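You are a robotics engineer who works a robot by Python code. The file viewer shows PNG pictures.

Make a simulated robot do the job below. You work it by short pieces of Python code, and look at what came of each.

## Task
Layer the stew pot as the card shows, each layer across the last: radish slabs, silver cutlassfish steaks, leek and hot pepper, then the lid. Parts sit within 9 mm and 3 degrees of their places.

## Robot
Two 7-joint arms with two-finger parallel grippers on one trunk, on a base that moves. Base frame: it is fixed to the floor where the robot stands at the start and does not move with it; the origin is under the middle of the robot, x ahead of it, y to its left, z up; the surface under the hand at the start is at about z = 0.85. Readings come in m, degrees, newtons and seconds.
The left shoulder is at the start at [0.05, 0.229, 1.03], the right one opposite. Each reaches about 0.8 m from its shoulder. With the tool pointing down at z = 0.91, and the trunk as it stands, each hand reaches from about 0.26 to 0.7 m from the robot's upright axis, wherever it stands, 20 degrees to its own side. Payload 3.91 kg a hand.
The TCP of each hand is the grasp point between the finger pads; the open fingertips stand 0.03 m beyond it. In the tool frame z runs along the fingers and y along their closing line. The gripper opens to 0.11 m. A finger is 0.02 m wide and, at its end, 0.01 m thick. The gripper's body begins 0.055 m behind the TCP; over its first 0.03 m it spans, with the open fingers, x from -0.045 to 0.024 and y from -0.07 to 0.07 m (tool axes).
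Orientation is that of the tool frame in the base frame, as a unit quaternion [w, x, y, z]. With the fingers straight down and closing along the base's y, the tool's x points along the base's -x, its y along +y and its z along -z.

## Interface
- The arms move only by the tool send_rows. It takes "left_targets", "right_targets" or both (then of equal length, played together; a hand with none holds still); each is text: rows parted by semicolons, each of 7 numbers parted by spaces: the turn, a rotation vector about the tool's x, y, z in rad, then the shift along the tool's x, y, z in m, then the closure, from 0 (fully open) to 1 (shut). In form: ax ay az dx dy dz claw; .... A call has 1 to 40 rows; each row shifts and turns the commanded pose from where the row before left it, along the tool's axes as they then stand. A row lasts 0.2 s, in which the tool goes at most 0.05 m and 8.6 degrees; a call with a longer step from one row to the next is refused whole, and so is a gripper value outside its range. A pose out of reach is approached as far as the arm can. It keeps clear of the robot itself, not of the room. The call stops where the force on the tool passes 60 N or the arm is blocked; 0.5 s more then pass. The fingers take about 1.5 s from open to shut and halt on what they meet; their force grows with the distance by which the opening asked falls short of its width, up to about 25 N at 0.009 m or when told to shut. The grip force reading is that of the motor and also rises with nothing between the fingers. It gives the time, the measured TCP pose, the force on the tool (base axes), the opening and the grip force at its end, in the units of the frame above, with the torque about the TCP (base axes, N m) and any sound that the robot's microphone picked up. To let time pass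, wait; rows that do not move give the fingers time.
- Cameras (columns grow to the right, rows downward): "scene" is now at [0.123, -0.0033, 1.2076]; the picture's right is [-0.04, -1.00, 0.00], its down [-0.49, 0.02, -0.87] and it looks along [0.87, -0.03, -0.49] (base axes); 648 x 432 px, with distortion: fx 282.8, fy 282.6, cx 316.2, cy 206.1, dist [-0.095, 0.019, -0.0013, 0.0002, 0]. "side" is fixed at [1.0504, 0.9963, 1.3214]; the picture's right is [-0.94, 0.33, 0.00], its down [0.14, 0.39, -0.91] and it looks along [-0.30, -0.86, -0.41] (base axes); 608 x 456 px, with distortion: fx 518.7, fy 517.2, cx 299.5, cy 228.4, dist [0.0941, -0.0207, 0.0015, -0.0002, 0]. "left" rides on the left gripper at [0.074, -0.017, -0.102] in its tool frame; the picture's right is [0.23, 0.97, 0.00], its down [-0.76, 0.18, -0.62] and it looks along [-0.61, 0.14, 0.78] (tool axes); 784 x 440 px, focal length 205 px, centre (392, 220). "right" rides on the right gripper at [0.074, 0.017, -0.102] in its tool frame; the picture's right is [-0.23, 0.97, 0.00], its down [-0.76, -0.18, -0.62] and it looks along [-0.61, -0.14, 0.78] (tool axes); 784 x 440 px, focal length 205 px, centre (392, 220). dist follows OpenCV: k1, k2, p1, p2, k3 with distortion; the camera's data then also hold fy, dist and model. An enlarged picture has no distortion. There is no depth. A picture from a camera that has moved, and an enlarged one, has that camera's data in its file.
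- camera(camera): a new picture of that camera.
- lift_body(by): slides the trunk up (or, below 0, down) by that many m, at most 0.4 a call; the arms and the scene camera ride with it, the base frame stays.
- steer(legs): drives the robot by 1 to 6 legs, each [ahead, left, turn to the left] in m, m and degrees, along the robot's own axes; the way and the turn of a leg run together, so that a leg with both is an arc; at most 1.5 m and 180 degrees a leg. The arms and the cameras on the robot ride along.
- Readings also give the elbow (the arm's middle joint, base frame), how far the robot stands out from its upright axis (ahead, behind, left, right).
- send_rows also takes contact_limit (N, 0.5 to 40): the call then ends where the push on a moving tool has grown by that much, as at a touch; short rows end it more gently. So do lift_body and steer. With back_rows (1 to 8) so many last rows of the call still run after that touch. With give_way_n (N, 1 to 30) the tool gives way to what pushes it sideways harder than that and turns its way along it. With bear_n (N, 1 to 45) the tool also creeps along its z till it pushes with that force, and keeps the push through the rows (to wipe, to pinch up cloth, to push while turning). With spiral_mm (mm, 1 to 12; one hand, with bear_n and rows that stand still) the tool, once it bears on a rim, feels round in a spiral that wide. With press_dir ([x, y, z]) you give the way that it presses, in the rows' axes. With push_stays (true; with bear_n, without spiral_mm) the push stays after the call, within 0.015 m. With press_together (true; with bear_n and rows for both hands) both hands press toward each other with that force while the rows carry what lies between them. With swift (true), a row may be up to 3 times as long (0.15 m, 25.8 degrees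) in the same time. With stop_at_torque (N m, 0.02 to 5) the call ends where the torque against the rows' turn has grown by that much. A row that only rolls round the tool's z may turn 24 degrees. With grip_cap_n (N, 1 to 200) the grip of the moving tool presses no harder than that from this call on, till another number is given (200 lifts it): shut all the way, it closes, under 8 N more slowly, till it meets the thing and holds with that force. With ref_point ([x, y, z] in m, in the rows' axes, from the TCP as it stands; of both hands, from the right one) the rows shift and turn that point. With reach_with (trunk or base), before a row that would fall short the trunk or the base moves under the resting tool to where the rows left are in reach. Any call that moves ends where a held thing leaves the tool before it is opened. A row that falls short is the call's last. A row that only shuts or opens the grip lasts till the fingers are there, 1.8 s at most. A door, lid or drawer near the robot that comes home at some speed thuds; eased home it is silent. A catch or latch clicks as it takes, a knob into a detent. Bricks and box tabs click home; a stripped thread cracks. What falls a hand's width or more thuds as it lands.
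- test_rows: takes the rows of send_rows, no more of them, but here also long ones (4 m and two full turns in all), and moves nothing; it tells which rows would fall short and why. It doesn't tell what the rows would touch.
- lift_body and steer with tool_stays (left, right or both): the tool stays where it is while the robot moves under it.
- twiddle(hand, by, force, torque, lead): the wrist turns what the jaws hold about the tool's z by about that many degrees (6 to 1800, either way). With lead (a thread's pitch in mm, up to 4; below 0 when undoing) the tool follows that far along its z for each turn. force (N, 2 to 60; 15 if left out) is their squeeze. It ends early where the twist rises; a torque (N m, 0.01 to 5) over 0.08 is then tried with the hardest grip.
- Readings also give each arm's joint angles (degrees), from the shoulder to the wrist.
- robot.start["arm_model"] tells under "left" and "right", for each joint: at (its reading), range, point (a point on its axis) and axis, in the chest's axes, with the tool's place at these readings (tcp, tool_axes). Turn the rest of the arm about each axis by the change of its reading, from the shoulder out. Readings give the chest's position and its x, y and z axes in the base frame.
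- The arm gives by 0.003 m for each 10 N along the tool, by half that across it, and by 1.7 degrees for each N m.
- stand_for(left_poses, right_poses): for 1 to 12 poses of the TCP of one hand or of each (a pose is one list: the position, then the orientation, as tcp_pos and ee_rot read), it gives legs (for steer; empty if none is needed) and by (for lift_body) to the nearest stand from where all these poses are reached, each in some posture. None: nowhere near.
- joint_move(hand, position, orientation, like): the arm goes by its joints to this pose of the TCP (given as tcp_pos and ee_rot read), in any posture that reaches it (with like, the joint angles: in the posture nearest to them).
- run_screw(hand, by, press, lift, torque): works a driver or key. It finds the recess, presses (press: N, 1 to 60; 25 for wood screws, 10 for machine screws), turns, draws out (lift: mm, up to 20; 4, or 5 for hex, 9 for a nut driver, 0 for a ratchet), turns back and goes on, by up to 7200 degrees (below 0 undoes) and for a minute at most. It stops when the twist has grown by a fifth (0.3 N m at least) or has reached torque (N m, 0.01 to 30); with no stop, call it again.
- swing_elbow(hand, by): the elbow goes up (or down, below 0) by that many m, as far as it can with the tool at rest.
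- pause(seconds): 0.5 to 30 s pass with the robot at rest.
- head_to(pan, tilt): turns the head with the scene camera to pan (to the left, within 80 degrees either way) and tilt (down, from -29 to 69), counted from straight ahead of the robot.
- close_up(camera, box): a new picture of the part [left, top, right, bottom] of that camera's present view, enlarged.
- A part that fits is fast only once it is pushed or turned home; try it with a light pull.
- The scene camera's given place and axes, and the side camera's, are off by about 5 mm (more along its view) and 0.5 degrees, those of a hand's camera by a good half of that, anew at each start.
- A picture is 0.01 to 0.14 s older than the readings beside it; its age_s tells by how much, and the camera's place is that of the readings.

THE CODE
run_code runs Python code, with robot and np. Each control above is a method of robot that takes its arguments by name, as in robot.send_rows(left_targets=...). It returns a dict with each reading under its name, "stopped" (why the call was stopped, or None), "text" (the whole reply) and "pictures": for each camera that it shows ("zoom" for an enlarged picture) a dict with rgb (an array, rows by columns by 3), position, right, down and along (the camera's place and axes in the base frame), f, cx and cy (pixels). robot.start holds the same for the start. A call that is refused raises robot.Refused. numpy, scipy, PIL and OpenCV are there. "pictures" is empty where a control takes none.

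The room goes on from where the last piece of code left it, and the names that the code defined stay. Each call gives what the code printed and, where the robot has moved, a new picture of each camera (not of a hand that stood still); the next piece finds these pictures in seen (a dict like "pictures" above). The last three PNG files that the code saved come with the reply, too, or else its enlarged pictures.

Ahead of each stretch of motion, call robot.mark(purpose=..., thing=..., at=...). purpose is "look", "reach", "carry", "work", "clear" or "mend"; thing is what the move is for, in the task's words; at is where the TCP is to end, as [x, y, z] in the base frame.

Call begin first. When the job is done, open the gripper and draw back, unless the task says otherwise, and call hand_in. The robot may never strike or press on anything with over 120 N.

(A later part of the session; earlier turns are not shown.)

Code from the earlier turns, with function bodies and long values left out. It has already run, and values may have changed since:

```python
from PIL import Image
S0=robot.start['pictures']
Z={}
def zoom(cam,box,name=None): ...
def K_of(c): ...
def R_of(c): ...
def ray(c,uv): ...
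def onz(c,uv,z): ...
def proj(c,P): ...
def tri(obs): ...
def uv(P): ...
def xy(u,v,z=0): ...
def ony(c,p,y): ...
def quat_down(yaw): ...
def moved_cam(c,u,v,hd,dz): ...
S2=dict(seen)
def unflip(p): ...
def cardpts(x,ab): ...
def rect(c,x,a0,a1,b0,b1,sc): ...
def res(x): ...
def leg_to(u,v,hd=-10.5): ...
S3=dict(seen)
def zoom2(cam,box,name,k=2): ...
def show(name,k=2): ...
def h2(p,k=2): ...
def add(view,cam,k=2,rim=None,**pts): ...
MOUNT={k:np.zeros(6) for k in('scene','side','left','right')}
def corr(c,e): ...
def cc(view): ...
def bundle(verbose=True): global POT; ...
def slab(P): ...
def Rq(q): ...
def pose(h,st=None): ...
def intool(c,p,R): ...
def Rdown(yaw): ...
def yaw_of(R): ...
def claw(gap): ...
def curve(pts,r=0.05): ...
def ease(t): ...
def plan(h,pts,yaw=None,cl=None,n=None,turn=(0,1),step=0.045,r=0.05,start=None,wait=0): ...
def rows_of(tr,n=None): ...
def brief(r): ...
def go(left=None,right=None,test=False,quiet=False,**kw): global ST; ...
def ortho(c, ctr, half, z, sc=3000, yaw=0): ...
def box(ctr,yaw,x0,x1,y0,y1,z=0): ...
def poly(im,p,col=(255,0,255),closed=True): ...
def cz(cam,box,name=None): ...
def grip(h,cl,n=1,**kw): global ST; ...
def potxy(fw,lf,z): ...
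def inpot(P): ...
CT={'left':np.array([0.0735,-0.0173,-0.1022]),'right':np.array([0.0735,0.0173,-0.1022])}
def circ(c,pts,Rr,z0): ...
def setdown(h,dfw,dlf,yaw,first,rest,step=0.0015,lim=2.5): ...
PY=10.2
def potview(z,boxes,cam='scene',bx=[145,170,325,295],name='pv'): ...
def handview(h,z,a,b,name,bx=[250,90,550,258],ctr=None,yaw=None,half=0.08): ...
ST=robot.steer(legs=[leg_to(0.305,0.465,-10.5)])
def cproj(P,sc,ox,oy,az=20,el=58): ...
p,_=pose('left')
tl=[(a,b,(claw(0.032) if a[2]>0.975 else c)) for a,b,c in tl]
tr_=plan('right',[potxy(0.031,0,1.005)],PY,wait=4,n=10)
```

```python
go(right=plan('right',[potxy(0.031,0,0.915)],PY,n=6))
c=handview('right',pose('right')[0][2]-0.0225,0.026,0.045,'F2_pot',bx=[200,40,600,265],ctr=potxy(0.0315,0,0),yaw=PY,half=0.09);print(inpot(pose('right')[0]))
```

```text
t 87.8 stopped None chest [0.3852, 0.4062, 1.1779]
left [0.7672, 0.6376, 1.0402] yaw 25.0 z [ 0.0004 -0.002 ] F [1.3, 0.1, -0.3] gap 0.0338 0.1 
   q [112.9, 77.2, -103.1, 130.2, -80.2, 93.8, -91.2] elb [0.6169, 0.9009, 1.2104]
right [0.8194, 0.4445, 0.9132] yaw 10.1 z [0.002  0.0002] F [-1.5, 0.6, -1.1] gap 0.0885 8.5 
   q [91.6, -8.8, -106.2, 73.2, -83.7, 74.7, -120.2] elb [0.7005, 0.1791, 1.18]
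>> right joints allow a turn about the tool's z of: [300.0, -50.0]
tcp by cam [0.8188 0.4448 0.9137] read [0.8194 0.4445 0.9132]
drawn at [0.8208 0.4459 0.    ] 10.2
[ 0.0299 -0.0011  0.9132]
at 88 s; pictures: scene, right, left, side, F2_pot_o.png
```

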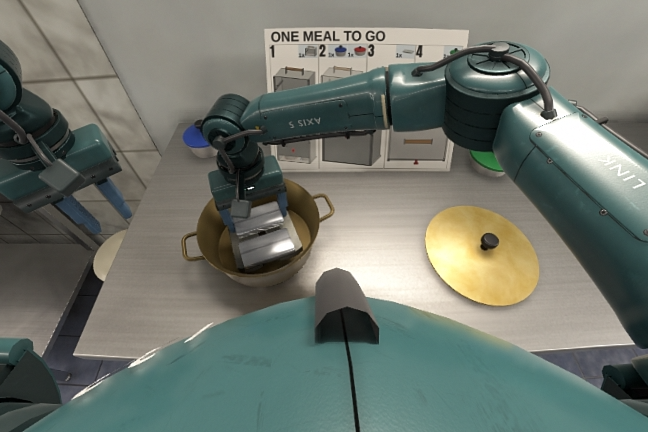

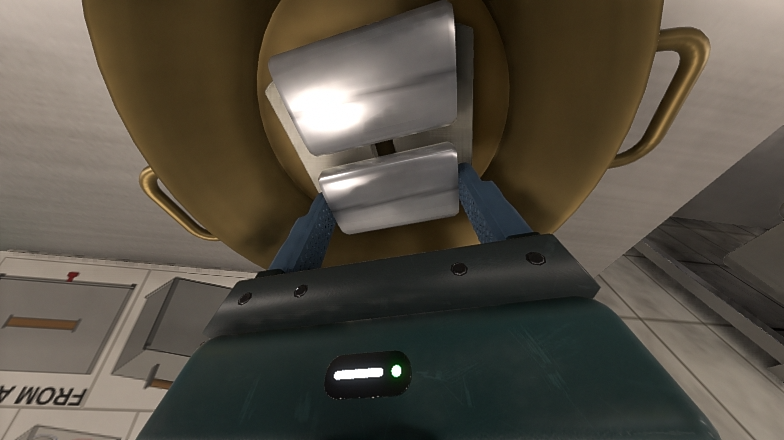

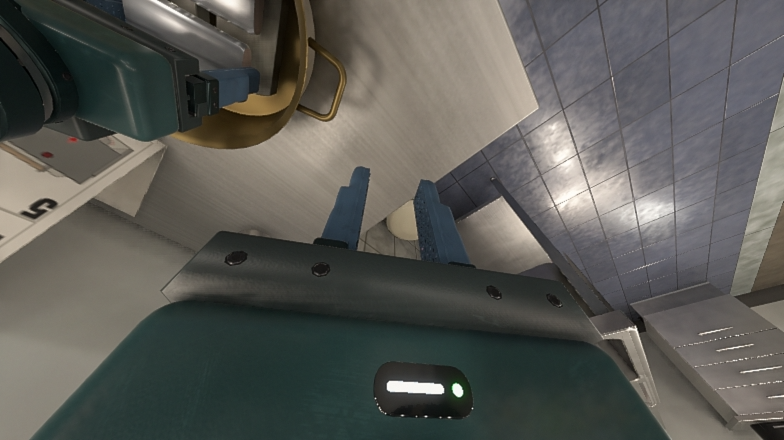

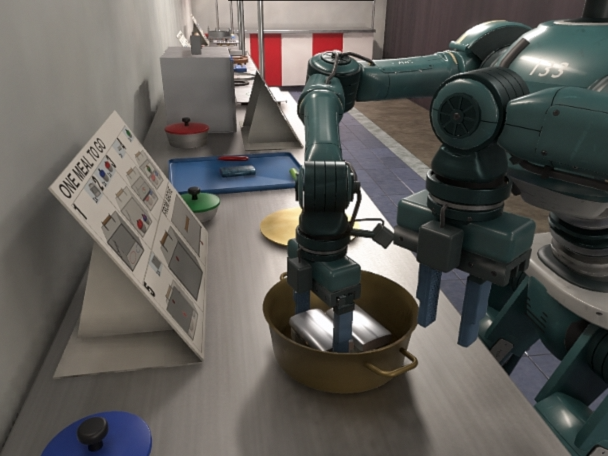

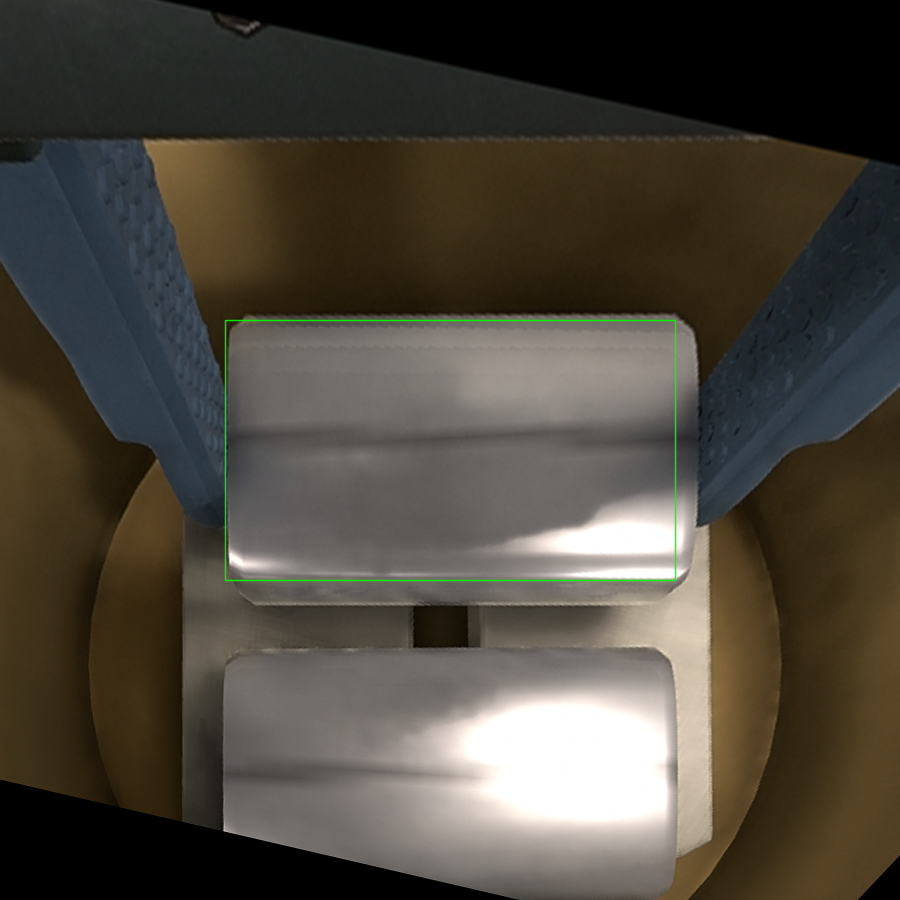

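```python
r=setdown('right',0.001,0.001,10.2,0.003,0.012)
```

```text
t 89.9 stopped stopped in row 8 (right hand): the force on the tool changed by as much as was asked; the commanded pose now lies on the row's line, as far along as the tool got chest [0.3851, 0.4062, 1.1779]
left [0.7671, 0.6376, 1.0402] yaw 25.0 z [ 0.0004 -0.002 ] F [-0.2, 0.3, 0.0] gap 0.0338 0.1 
   q [112.9, 77.2, -103.1, 130.2, -80.2, 93.8, -91.2] elb [0.6169, 0.9009, 1.2104]
right [0.821, 0.4481, 0.9047] yaw 10.4 z [-0.0042  0.0016] F [0.8, -0.4, -0.1] gap 0.0885 8.6 
   q [90.5, -9.7, -106.6, 71.4, -83.8, 74.4, -121.3] elb [0.7021, 0.1862, 1.1726]
>> right joints allow a turn about the tool's z of: [300.0, -50.0]
>> stopped in row 8 (right hand): the force on the tool changed by as much as was asked; the commanded pose now lies on the row's line, as far along as the tool got
at 90 s; pictures: scene, right, side
```

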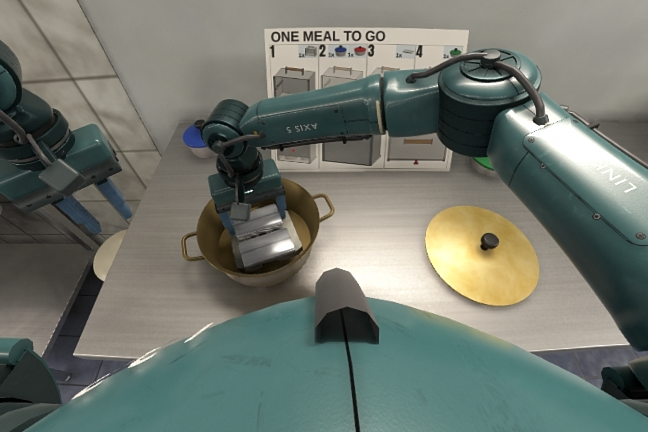

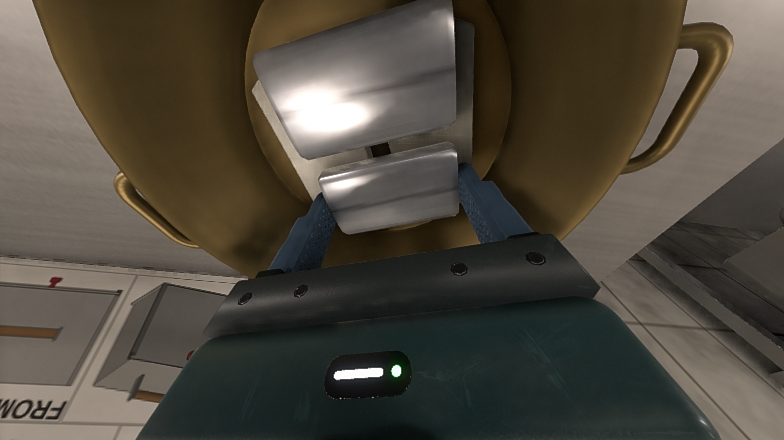

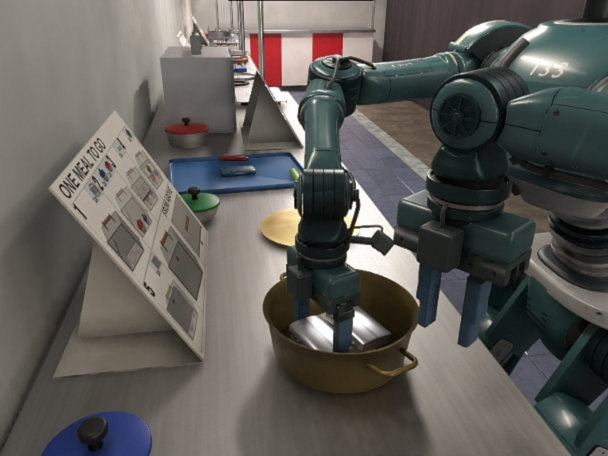

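```python
robot.mark(purpose='clear',thing='second cutlassfish steak',at=xy(0.80,0.13,1.10).tolist())
grip('right',claw(0.101))
p,_=pose('right')
tr_=plan('right',[(p[0],p[1],1.02),xy(0.80,0.13,1.10)],-18.7,turn=(0.3,1),r=0.06)
tr_=[(a,b,(claw(0.028) if a[2]>0.975 else c)) for a,b,c in tr_]
tl=plan('left',[xy(0.68,0.38,1.03)],82.3,wait=8,n=max(13,len(tr_)-9))
print(len(tr_),len(tl),min(np.linalg.norm((a[0]-b[0])[:2]) for a,b in zip(tl,tr_)),[round(float(np.linalg.norm((a[0]-b[0])[:2])),2) for a,b in zip(tl,tr_)])
go(tl,tr_)
c=potview(0.882,[(-.0315,0,.026,.045),(.0315,0,.026,.045)],bx=[170,168,350,293])
```

```text
t 90.4 stopped None chest [0.3852, 0.4061, 1.1779]
left [0.7671, 0.6376, 1.0402] yaw 25.0 z [ 0.0004 -0.002 ] F [0.2, -0.2, -0.5] gap 0.0338 0.0 
   q [112.9, 77.2, -103.1, 130.2, -80.2, 93.8, -91.2] elb [0.6169, 0.9009, 1.2104]
right [0.8201, 0.4456, 0.9047] yaw 10.4 z [-0.0042  0.0016] F [-0.7, -0.3, -0.1] gap 0.1015 0.1 
   q [90.5, -9.5, -106.7, 71.7, -83.9, 74.4, -121.2] elb [0.6982, 0.1811, 1.1731]
>> right joints allow a turn about the tool's z of: [300.0, -50.0]
21 22 0.19918082237002635 [0.2, 0.2, 0.2, 0.2, 0.2, 0.2, 0.22, 0.25, 0.29, 0.33, 0.36, 0.37, 0.38, 0.38, 0.37, 0.36, 0.35, 0.33, 0.31, 0.3, 0.28]
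t 95.1 stopped None chest [0.3847, 0.4063, 1.1777]
left [0.7357, 0.2514, 1.0302] yaw 82.3 z [0.0015 0.0013] F [-0.4, -1.0, -0.1] gap 0.0338 0.0 
   q [107.5, 0.2, -100.3, 91.7, -72.7, 79.7, 1.8] elb [0.7662, 0.5433, 1.2672]
right [0.8133, -0.0169, 1.1026] yaw -18.8 z [-0.0026 -0.0036] F [0.0, 0.0, 0.0] gap 0.0282 0.1 
   q [111.6, 53.9, -100.8, 85.1, -78.0, 98.0, -141.5] elb [0.5266, -0.1036, 1.2489]
>> left joints allow a turn about the tool's z of: [170.0, -200.0]
>> right joints allow a turn about the tool's z of: [320.0, -30.0]
at 95 s; pictures: scene, right, left, side, pv_o.png
```

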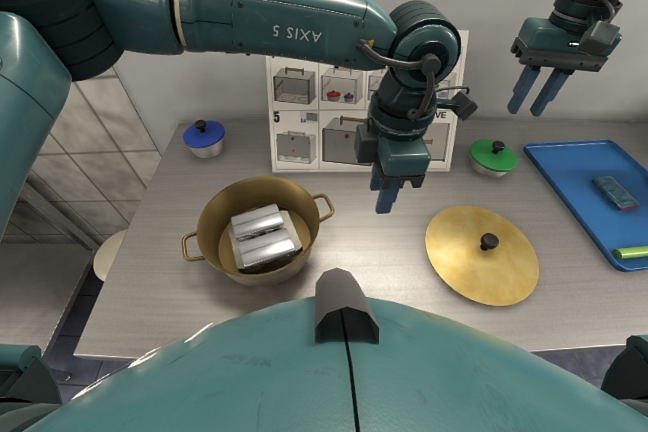

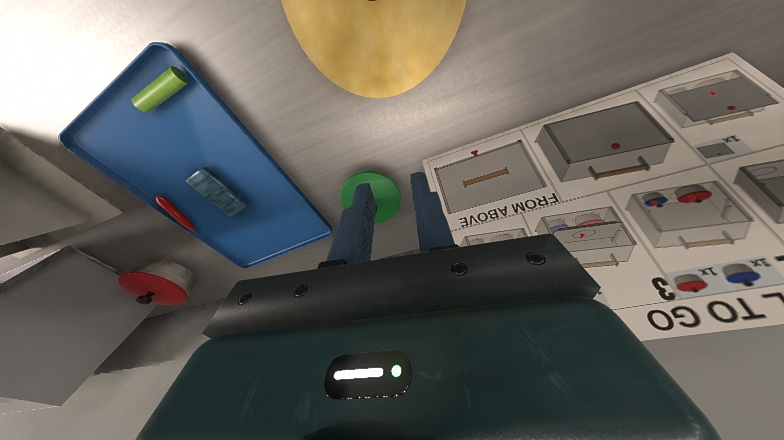

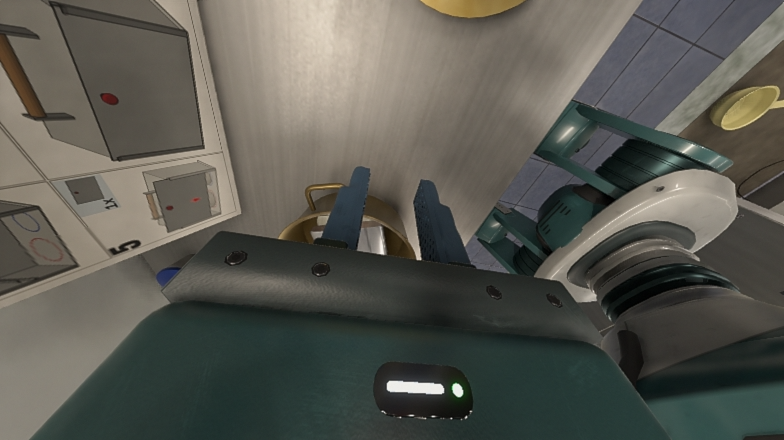

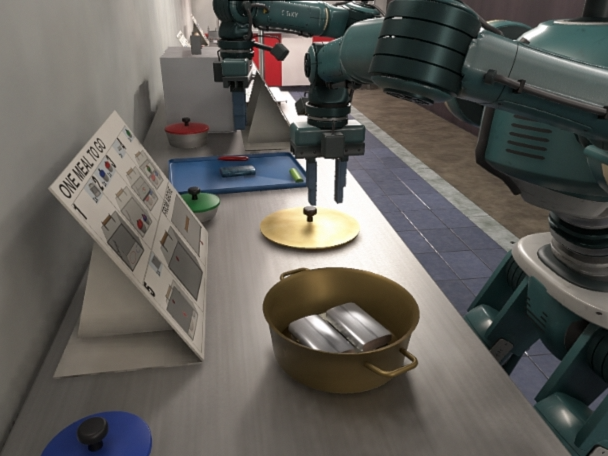

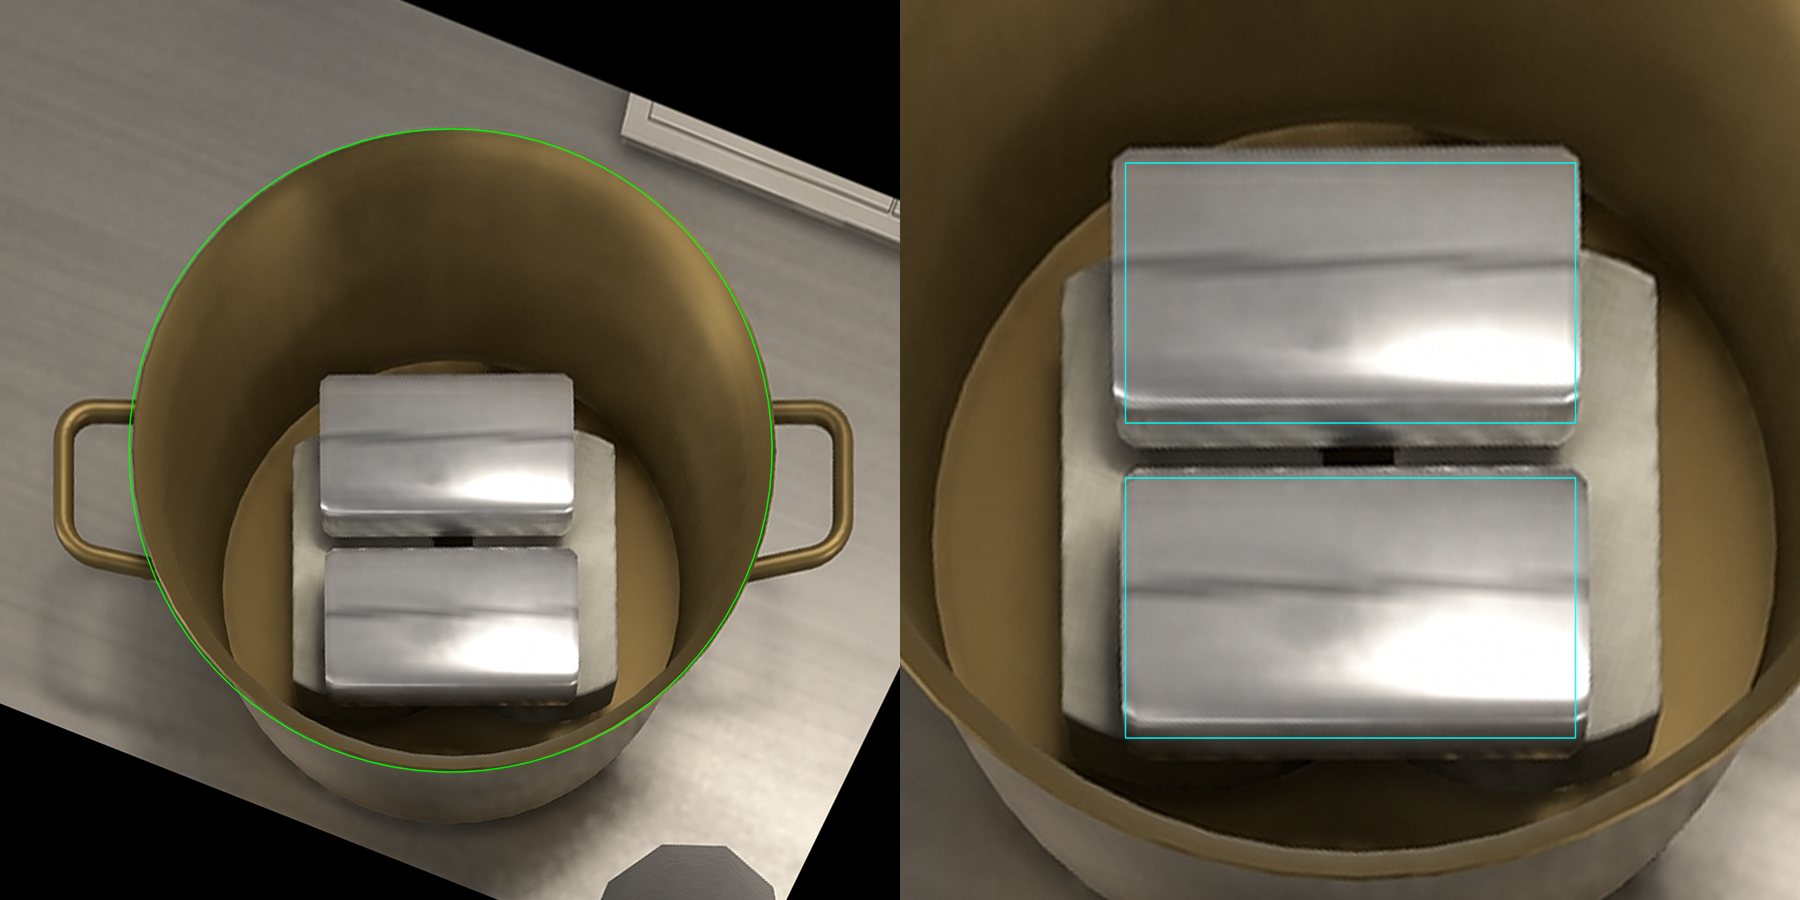

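```python
b=uv(np.r_[ST['robot x, y, heading'][:2],0]);print(b)
go(left=plan('left',[xy(0.644,-0.164+b[1]-0.025,0.886)],82.3),test=True)
robot.mark(purpose='reach',thing='leek',at=[0.603,-0.279,0.886])
ST=robot.steer(legs=[leg_to(0.305,0.025,-10.5)]);brief(ST);print(ST['robot x, y, heading'],uv(np.r_[ST['robot x, y, heading'][:2],0]))
c=cz('left',[250,0,650,225],'L_hi');show('L_hi')
c2=cz('right',[200,0,500,168],'P_hi');show('P_hi')
```

```text
[0.304  0.4706 0.    ]
7 every row is in reach
t 99.5 stopped None chest [0.3058, -0.0285, 1.1773]
left [0.6602, -0.1801, 1.031] yaw 83.0 z [-0.0002 -0.0028] F [-0.3, 0.0, -0.4] gap 0.0338 0.1 
   q [107.4, 0.2, -100.3, 91.8, -72.7, 79.7, 1.7] elb [0.6863, 0.1153, 1.2682]
right [0.7375, -0.4458, 1.1018] yaw -18.1 z [-0.0043 -0.0013] F [0.5, 0.6, -0.6] gap 0.0282 0.0 
   q [111.5, 53.9, -100.8, 85.2, -78.0, 98.0, -141.4] elb [0.4528, -0.5295, 1.2471]
[0.3078, -0.0313, -10.2] [0.3083 0.0253 0.    ]
at 100 s; pictures: scene, right, left, side, L_hi.png, P_hi.png
```

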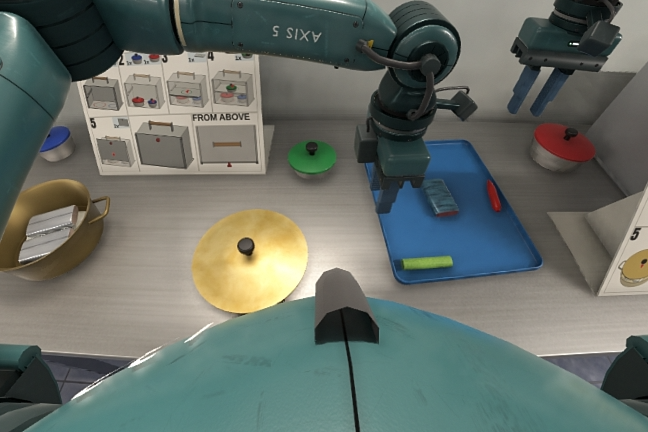

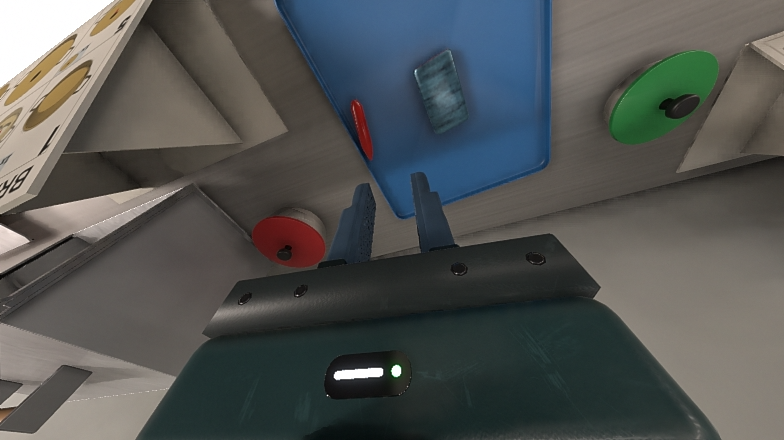

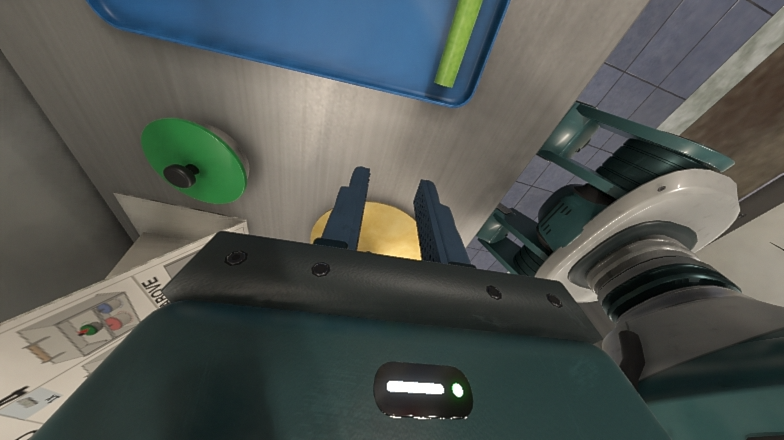

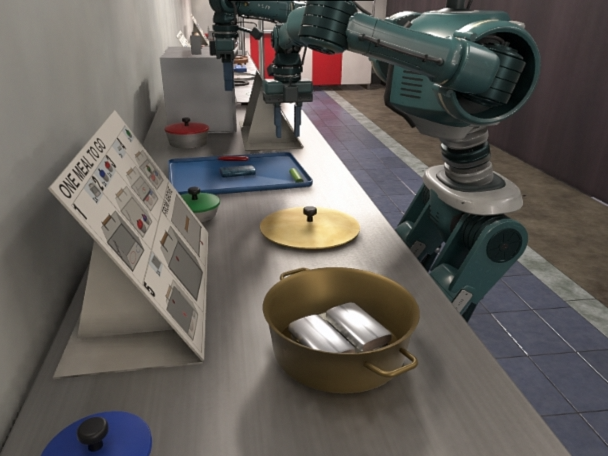

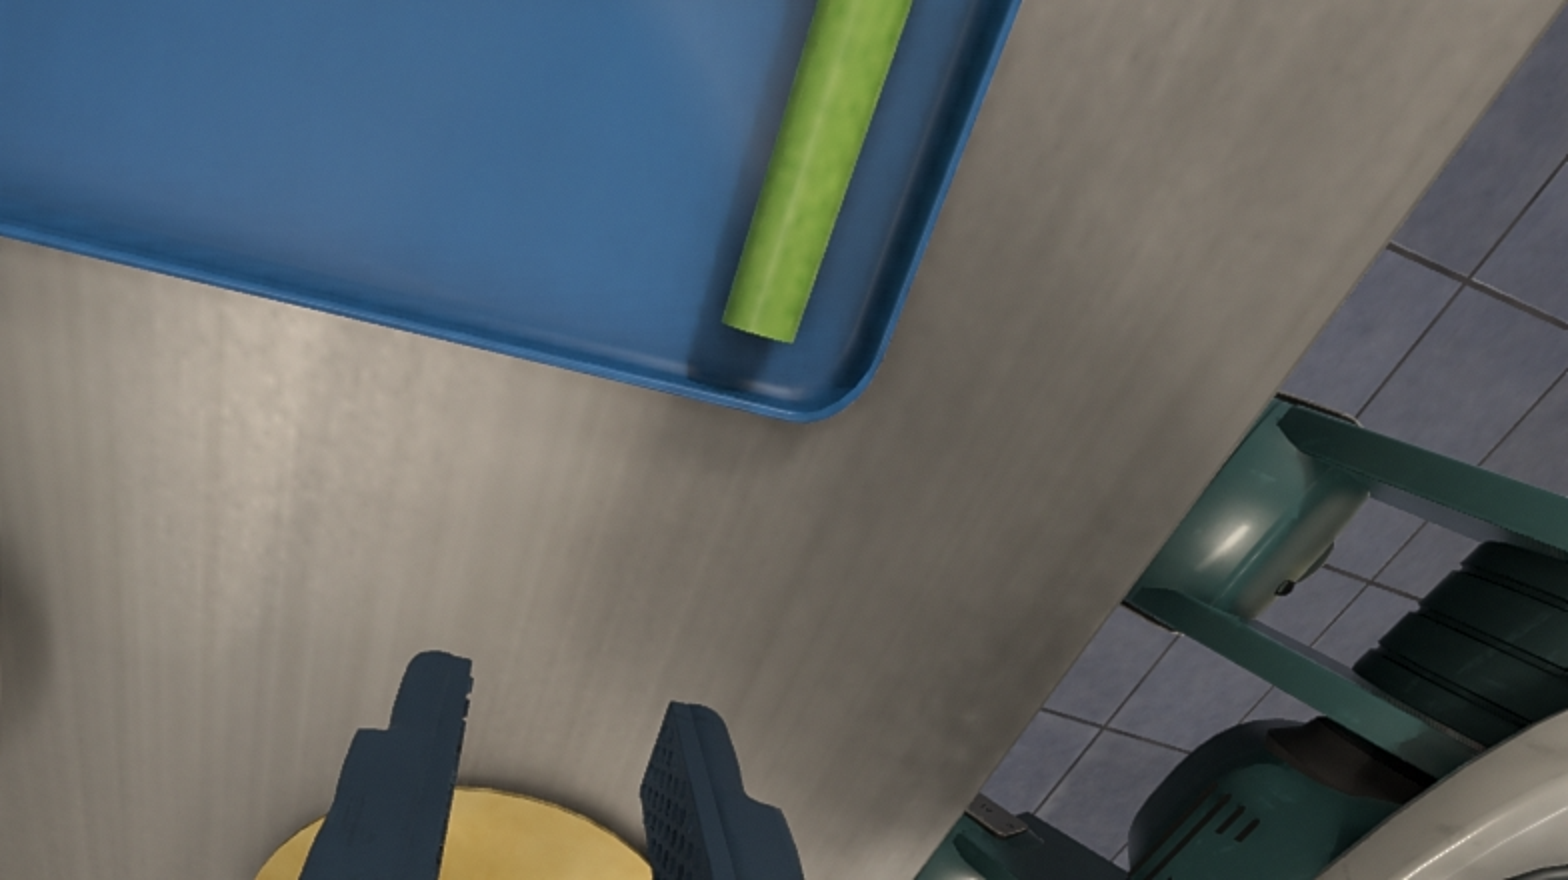

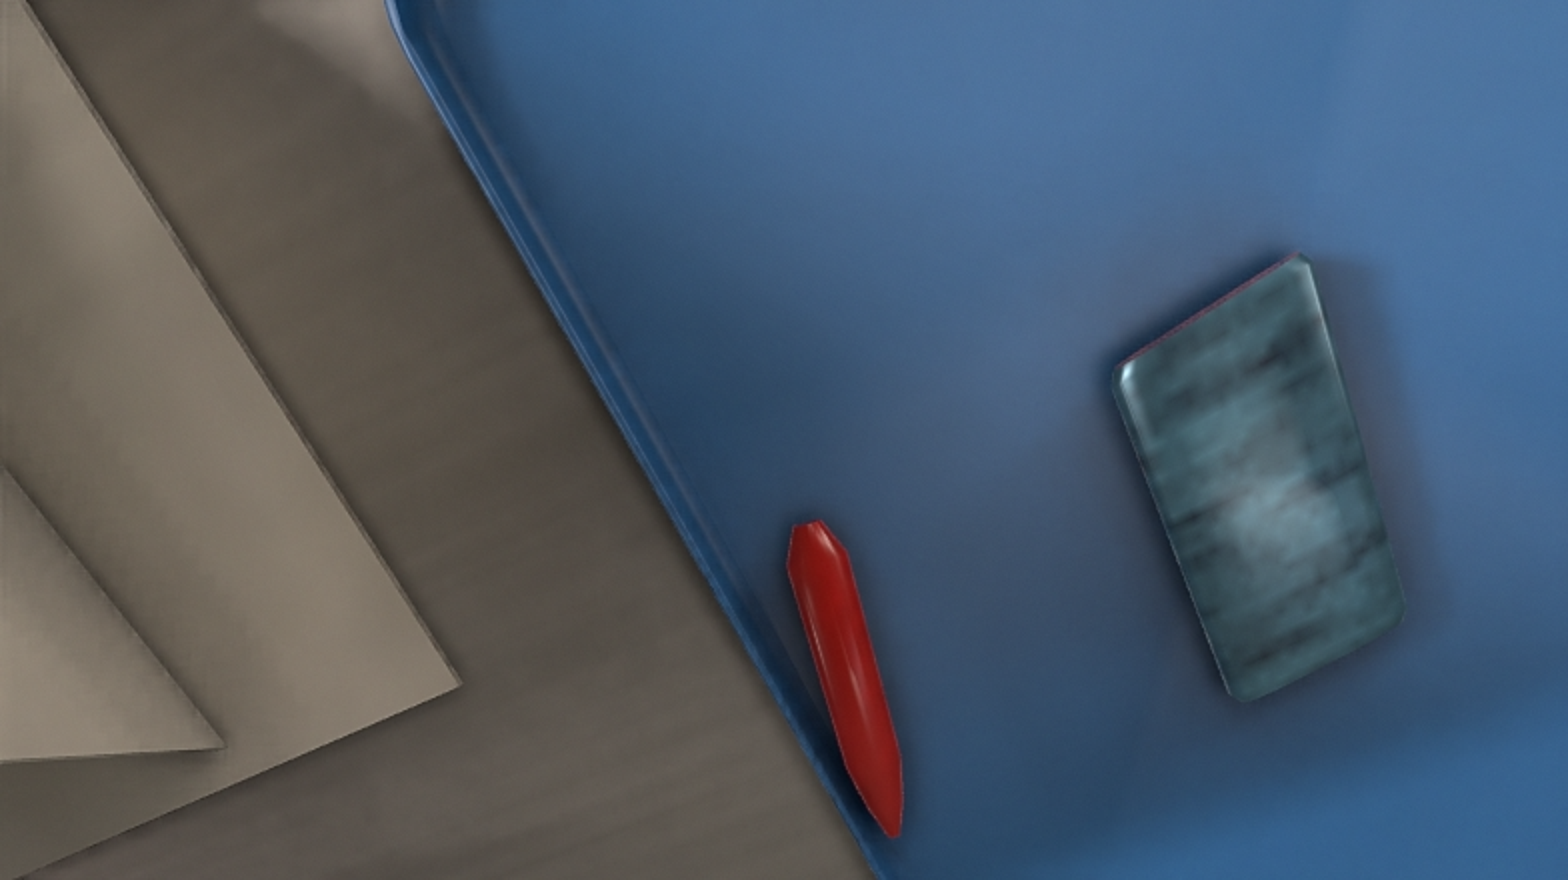

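```python
P=onz(c,h2([(722,321),(794,343),(911,2),(817,2)]),0.863);print(P,slab(P))
print('wall',onz(c,h2([(1021,3),(890,340)]),0.868))
print('pep',onz(c2,h2([(809,522),(895,837),(787,565),(848,554),(848,768),(902,765)]),0.862),'wall',onz(c2,h2([(690,550),(850,832)]),0.868))
e=P[:2].mean(0);d=P[2:].mean(0)-e;d/=np.linalg.norm(d);t=e+0.045*d;ly=np.degrees(np.arctan2(-d[1],-d[0]));print(t,ly)
assert np.linalg.norm(t[:2]-[0.603,-0.279])<0.006
go(left=plan('left',[(t[0],t[1],0.97),(t[0],t[1],0.918)],ly,claw(0.0305),n=8))
c=handview('left',0.863,0.045,0.0105,'L_pre')
```

```text
[[ 0.6196 -0.2357  0.863 ]
 [ 0.5984 -0.2327  0.863 ]
 [ 0.5904 -0.2996  0.863 ]
 [ 0.6117 -0.2975  0.863 ]] (array([ 0.605 , -0.2664,  0.863 ]), -97.04, np.float64(0.0648), np.float64(0.0213))
wall [[ 0.5672 -0.301   0.868 ]
 [ 0.5738 -0.2364  0.868 ]]
pep [[ 0.6844 -0.4808  0.862 ]
 [ 0.7719 -0.5118  0.862 ]
 [ 0.6897 -0.4927  0.862 ]
 [ 0.6964 -0.4761  0.862 ]
 [ 0.7454 -0.5118  0.862 ]
 [ 0.7534 -0.4964  0.862 ]] wall [[ 0.6726 -0.5122  0.868 ]
 [ 0.7613 -0.5216  0.868 ]]
[ 0.6035 -0.2789  0.863 ] 82.95610702782184
t 101.5 stopped None chest [0.3059, -0.0302, 1.1771]
left [0.6044, -0.2808, 0.9155] yaw 83.0 z [0. 0.] F [-0.7, -1.0, -0.5] gap 0.0308 0.0 
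   q [94.8, -22.2, -108.7, 72.5, -79.3, 71.9, 5.6] elb [0.6479, 0.003, 1.1963]
right [0.7387, -0.4469, 1.1025] yaw -18.1 z [-0.0043 -0.0013] F [-0.4, -0.3, -0.4] gap 0.0282 0.1 
   q [111.5, 53.9, -100.8, 85.2, -78.0, 98.0, -141.4] elb [0.4513, -0.538, 1.2467]
>> left joints allow a turn about the tool's z of: [170.0, -160.0]
tcp by cam [ 0.6027 -0.2801  0.9146] read [ 0.6044 -0.2808  0.9155]
drawn at [ 0.6036 -0.2805  0.915 ] 83.02923850195603
at 102 s; pictures: scene, left, side, L_pre_o.png
```

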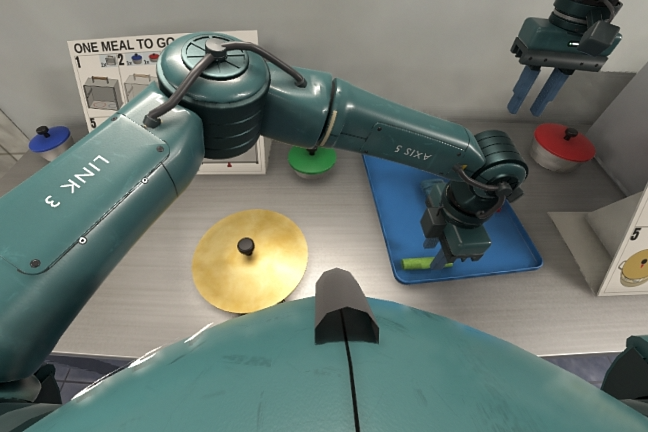

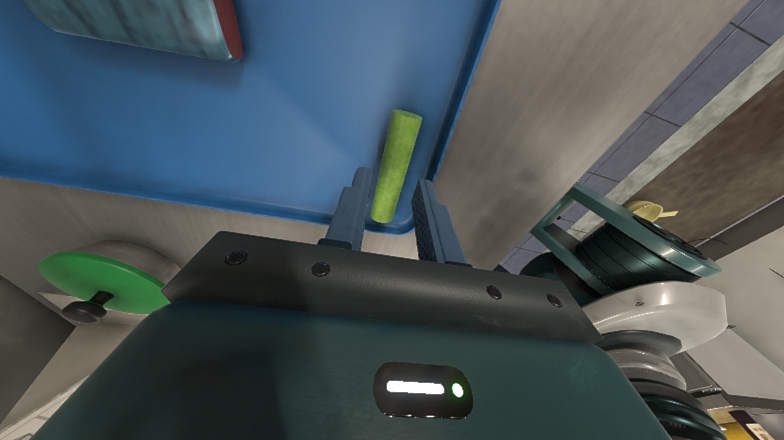

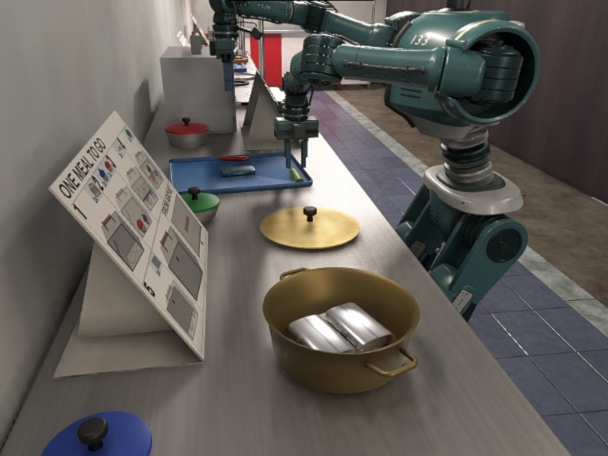

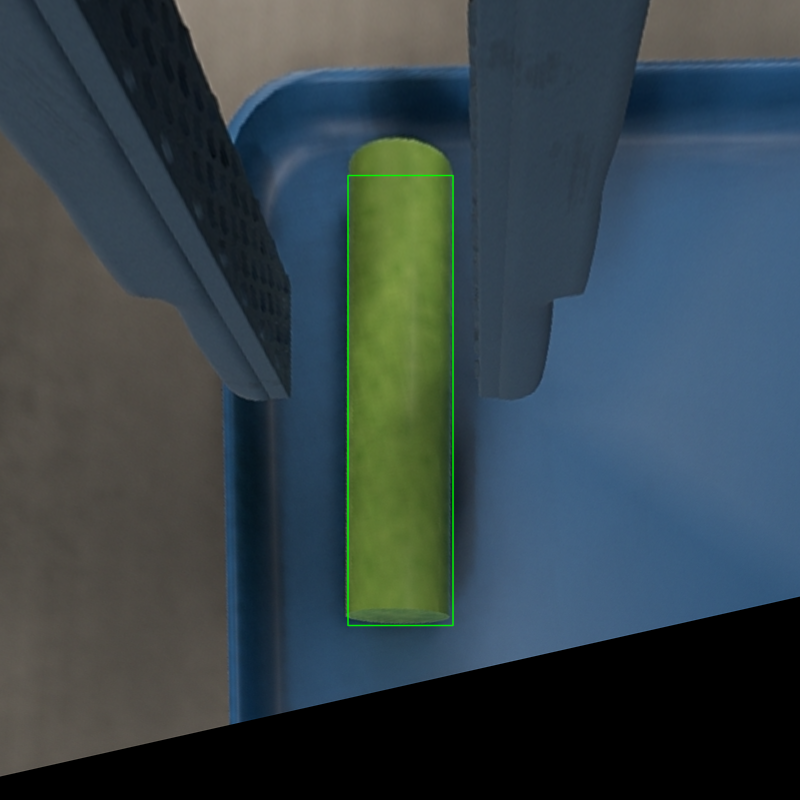

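```python
tl=plan('left',[(0.6048,-0.2793,0.887)],82.7,n=4)
tt=robot.test_rows(left_targets=rows_of(tl))['text'];print(tt)
if 'every row' in tt:
    go(left=tl)
    if not ST['stopped'] and abs(ST['left_contact_force'][2])<3: grip('left',1,grip_cap_n=9)
c=handview('left',0.863,0.045,0.0105,'L_in')
```

```text
every row is in reach
t 102.7 stopped None chest [0.3057, -0.0297, 1.1774]
left [0.604, -0.2759, 0.8876] yaw 82.6 z [ 0.0028 -0.0002] F [0.8, 0.0, 0.1] gap 0.0308 0.0 
   q [91.4, -22.3, -110.9, 71.9, -81.9, 70.1, 5.3] elb [0.6482, 0.0087, 1.1754]
right [0.7386, -0.447, 1.1023] yaw -18.1 z [-0.0043 -0.0013] F [-0.3, 0.2, -0.4] gap 0.0282 0.0 
   q [111.6, 53.9, -100.8, 85.1, -78.0, 98.1, -141.4] elb [0.4536, -0.5336, 1.2469]
>> left joints allow a turn about the tool's z of: [170.0, -160.0]
t 104.3 stopped None chest [0.3057, -0.0297, 1.1775]
left [0.6036, -0.2766, 0.8888] yaw 82.6 z [ 0.0028 -0.0002] F [0.8, 0.0, -0.5] gap 0.0203 7.2 
   q [91.4, -22.2, -110.8, 72.0, -81.9, 70.1, 5.4] elb [0.6482, 0.0087, 1.1754]
right [0.7386, -0.4469, 1.1025] yaw -18.1 z [-0.0043 -0.0013] F [0.6, 0.7, -0.5] gap 0.0282 0.1 
   q [111.6, 53.9, -100.8, 85.1, -78.0, 98.1, -141.4] elb [0.4536, -0.5336, 1.2469]
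>> left joints allow a turn about the tool's z of: [170.0, -160.0]
tcp by cam [ 0.6029 -0.2767  0.8879] read [ 0.6036 -0.2766  0.8888]
drawn at [ 0.6032 -0.2767  0.8883] 82.61982222087134
at 104 s; pictures: scene, left, side, L_in_o.png
```

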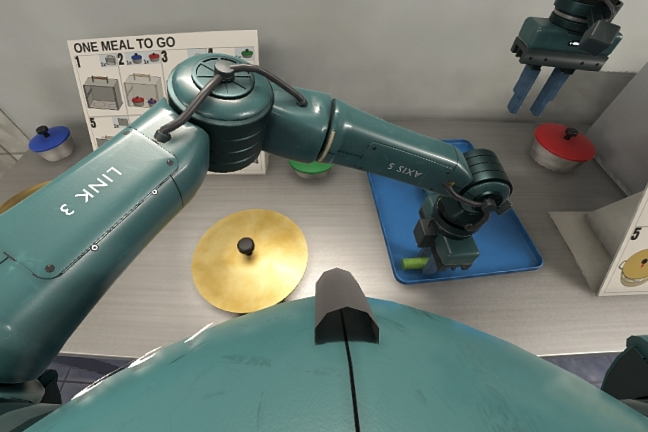

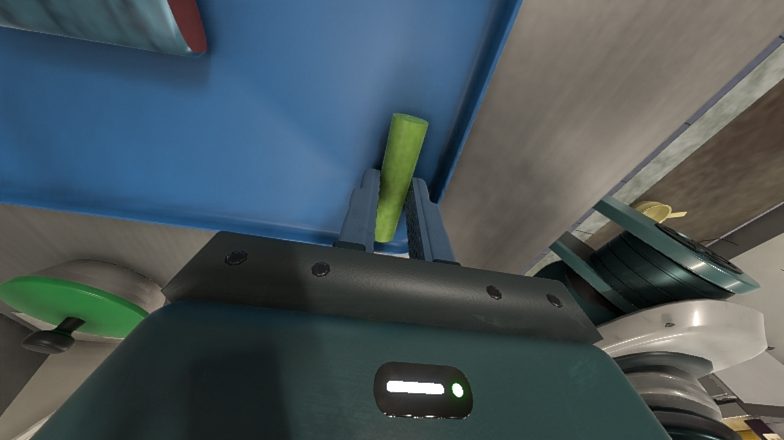

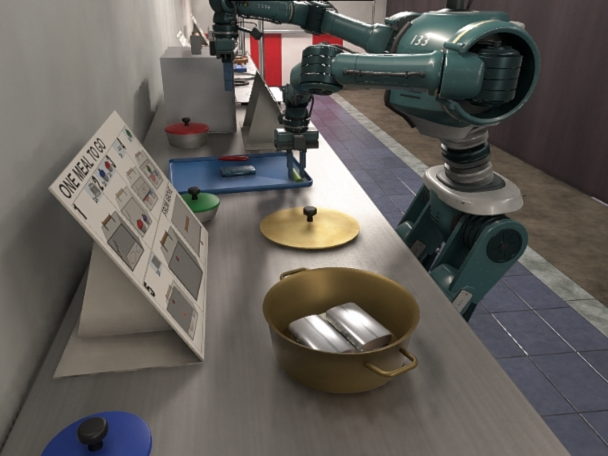

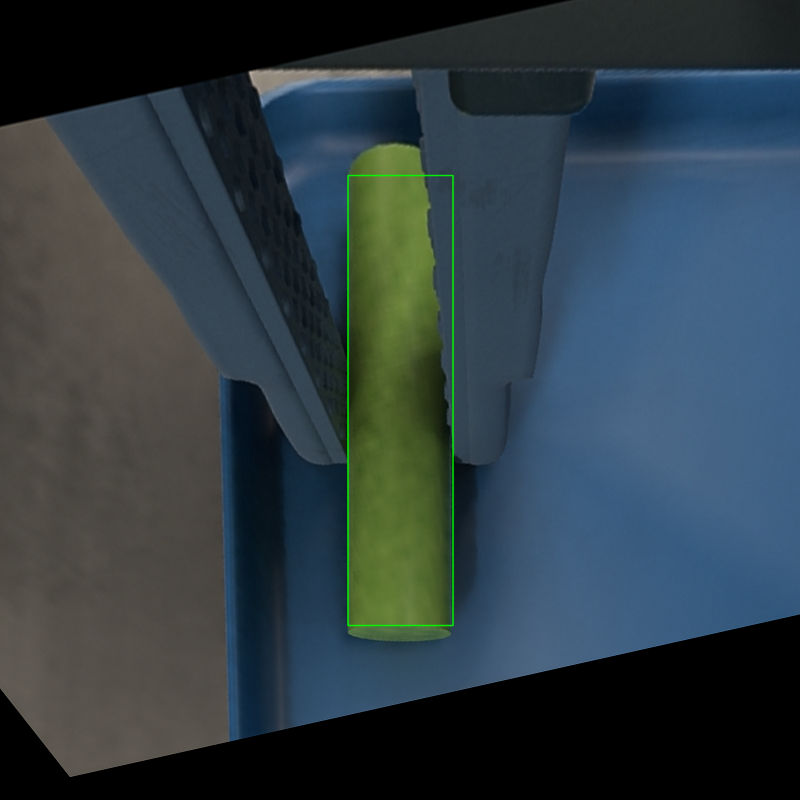

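```python
pa=np.radians(-19.3);pf=np.array([np.cos(pa),np.sin(pa),0]);pl=np.array([-np.sin(pa),np.cos(pa),0]);pcn=np.array([0.7282,-0.4963,0])
g=pcn-0.023*pf+0.0015*pl;print(g)
robot.mark(purpose='reach',thing='hot pepper',at=[g[0],g[1],0.887])
tl=plan('left',[(0.6036,-0.276,0.97),xy(0.69,0.152,1.02)],PY,turn=(0.2,1),r=0.06)
tr_=plan('right',[(g[0],g[1],0.99),(g[0],g[1],0.92)],-19.3,claw(0.0245),wait=4,n=len(tl)-5)
print(len(tl),[(round(a[2],3),round(yaw_of(b))) for a,b,_ in tl[:8]]);go(tl,tr_,test=True)
ct=tri([(corr(S3['scene'],MOUNT['scene']),(595,125)),(corr(S3['right'],MOUNT['right']),(234,161)),(corr(S0['scene'],MOUNT['scene']),(614,116)),(corr(S2['right'],MOUNT['right']),(211,291))]);print(uv(ct[0]),ct[1])
```

```text
[ 0.707  -0.4873  0.    ]
19 [(np.float64(0.889), 83), (np.float64(0.892), 83), (np.float64(0.9), 83), (np.float64(0.915), 83), (np.float64(0.934), 82), (np.float64(0.956), 81), (np.float64(0.972), 78), (np.float64(0.98), 73)]
18 every row is in reach
[ 0.7247 -0.4729  1.1147] [0.0013 0.0012 0.002  0.001 ]
at 104 s; pictures: scene, side
```

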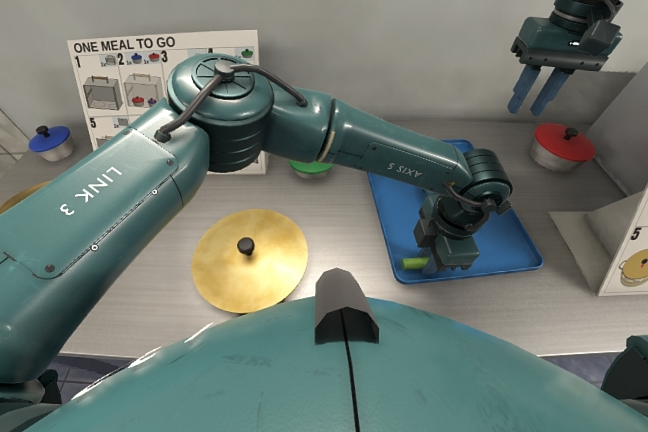

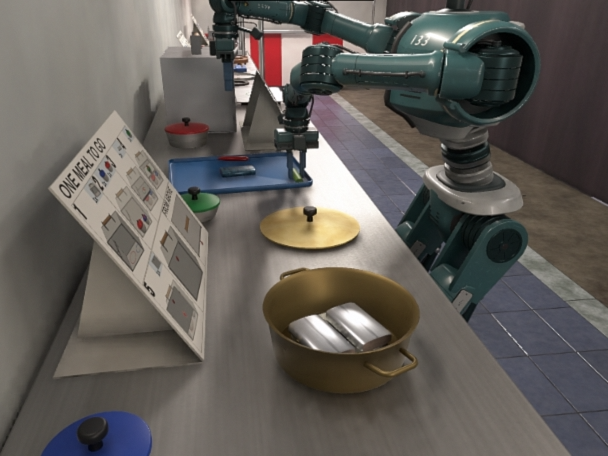

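```python
go(tl,tr_)
c=cz('right',[290,100,490,212],'P_pre');show('P_pre')
p,R=pose('right');pc=Z['P_pre']['position']-R.apply(CT['right']);print(p,pc);ctr=(p+pc)/2;yw=yaw_of(R)
im,tp=ortho(c,ctr+0.02*pf,0.06,0.863,8000,yw)
for s in(1,-1):poly(im,tp(box(ctr,yw,-.01,.01,s*ST['right_finger_gap']/2,s*(ST['right_finger_gap']/2+.01))),(0,255,0))
Image.fromarray(im).save('o.png')
```

```text
t 108.4 stopped None chest [0.3057, -0.0297, 1.1775]
left [0.7053, 0.022, 1.0203] yaw 10.2 z [0.0018 0.0022] F [0.7, 1.2, -0.6] gap 0.0203 6.8 
   q [105.3, 38.7, -100.8, 117.0, -79.9, 83.9, -82.8] elb [0.6731, 0.3183, 1.2404]
right [0.7074, -0.4876, 0.9198] yaw -18.9 z [-0.0062 -0.001 ] F [0.4, 0.3, 0.2] gap 0.0242 0.1 
   q [94.3, 62.4, -108.1, 90.5, -88.0, 76.0, -143.8] elb [0.4239, -0.5551, 1.1847]
>> left joints allow a turn about the tool's z of: [90.0, -270.0]
>> right joints allow a turn about the tool's z of: [310.0, -20.0]
[ 0.7074 -0.4876  0.9198] [ 0.7078 -0.4871  0.9199]
at 108 s; pictures: scene, right, left, side, P_pre.png, o.png
```

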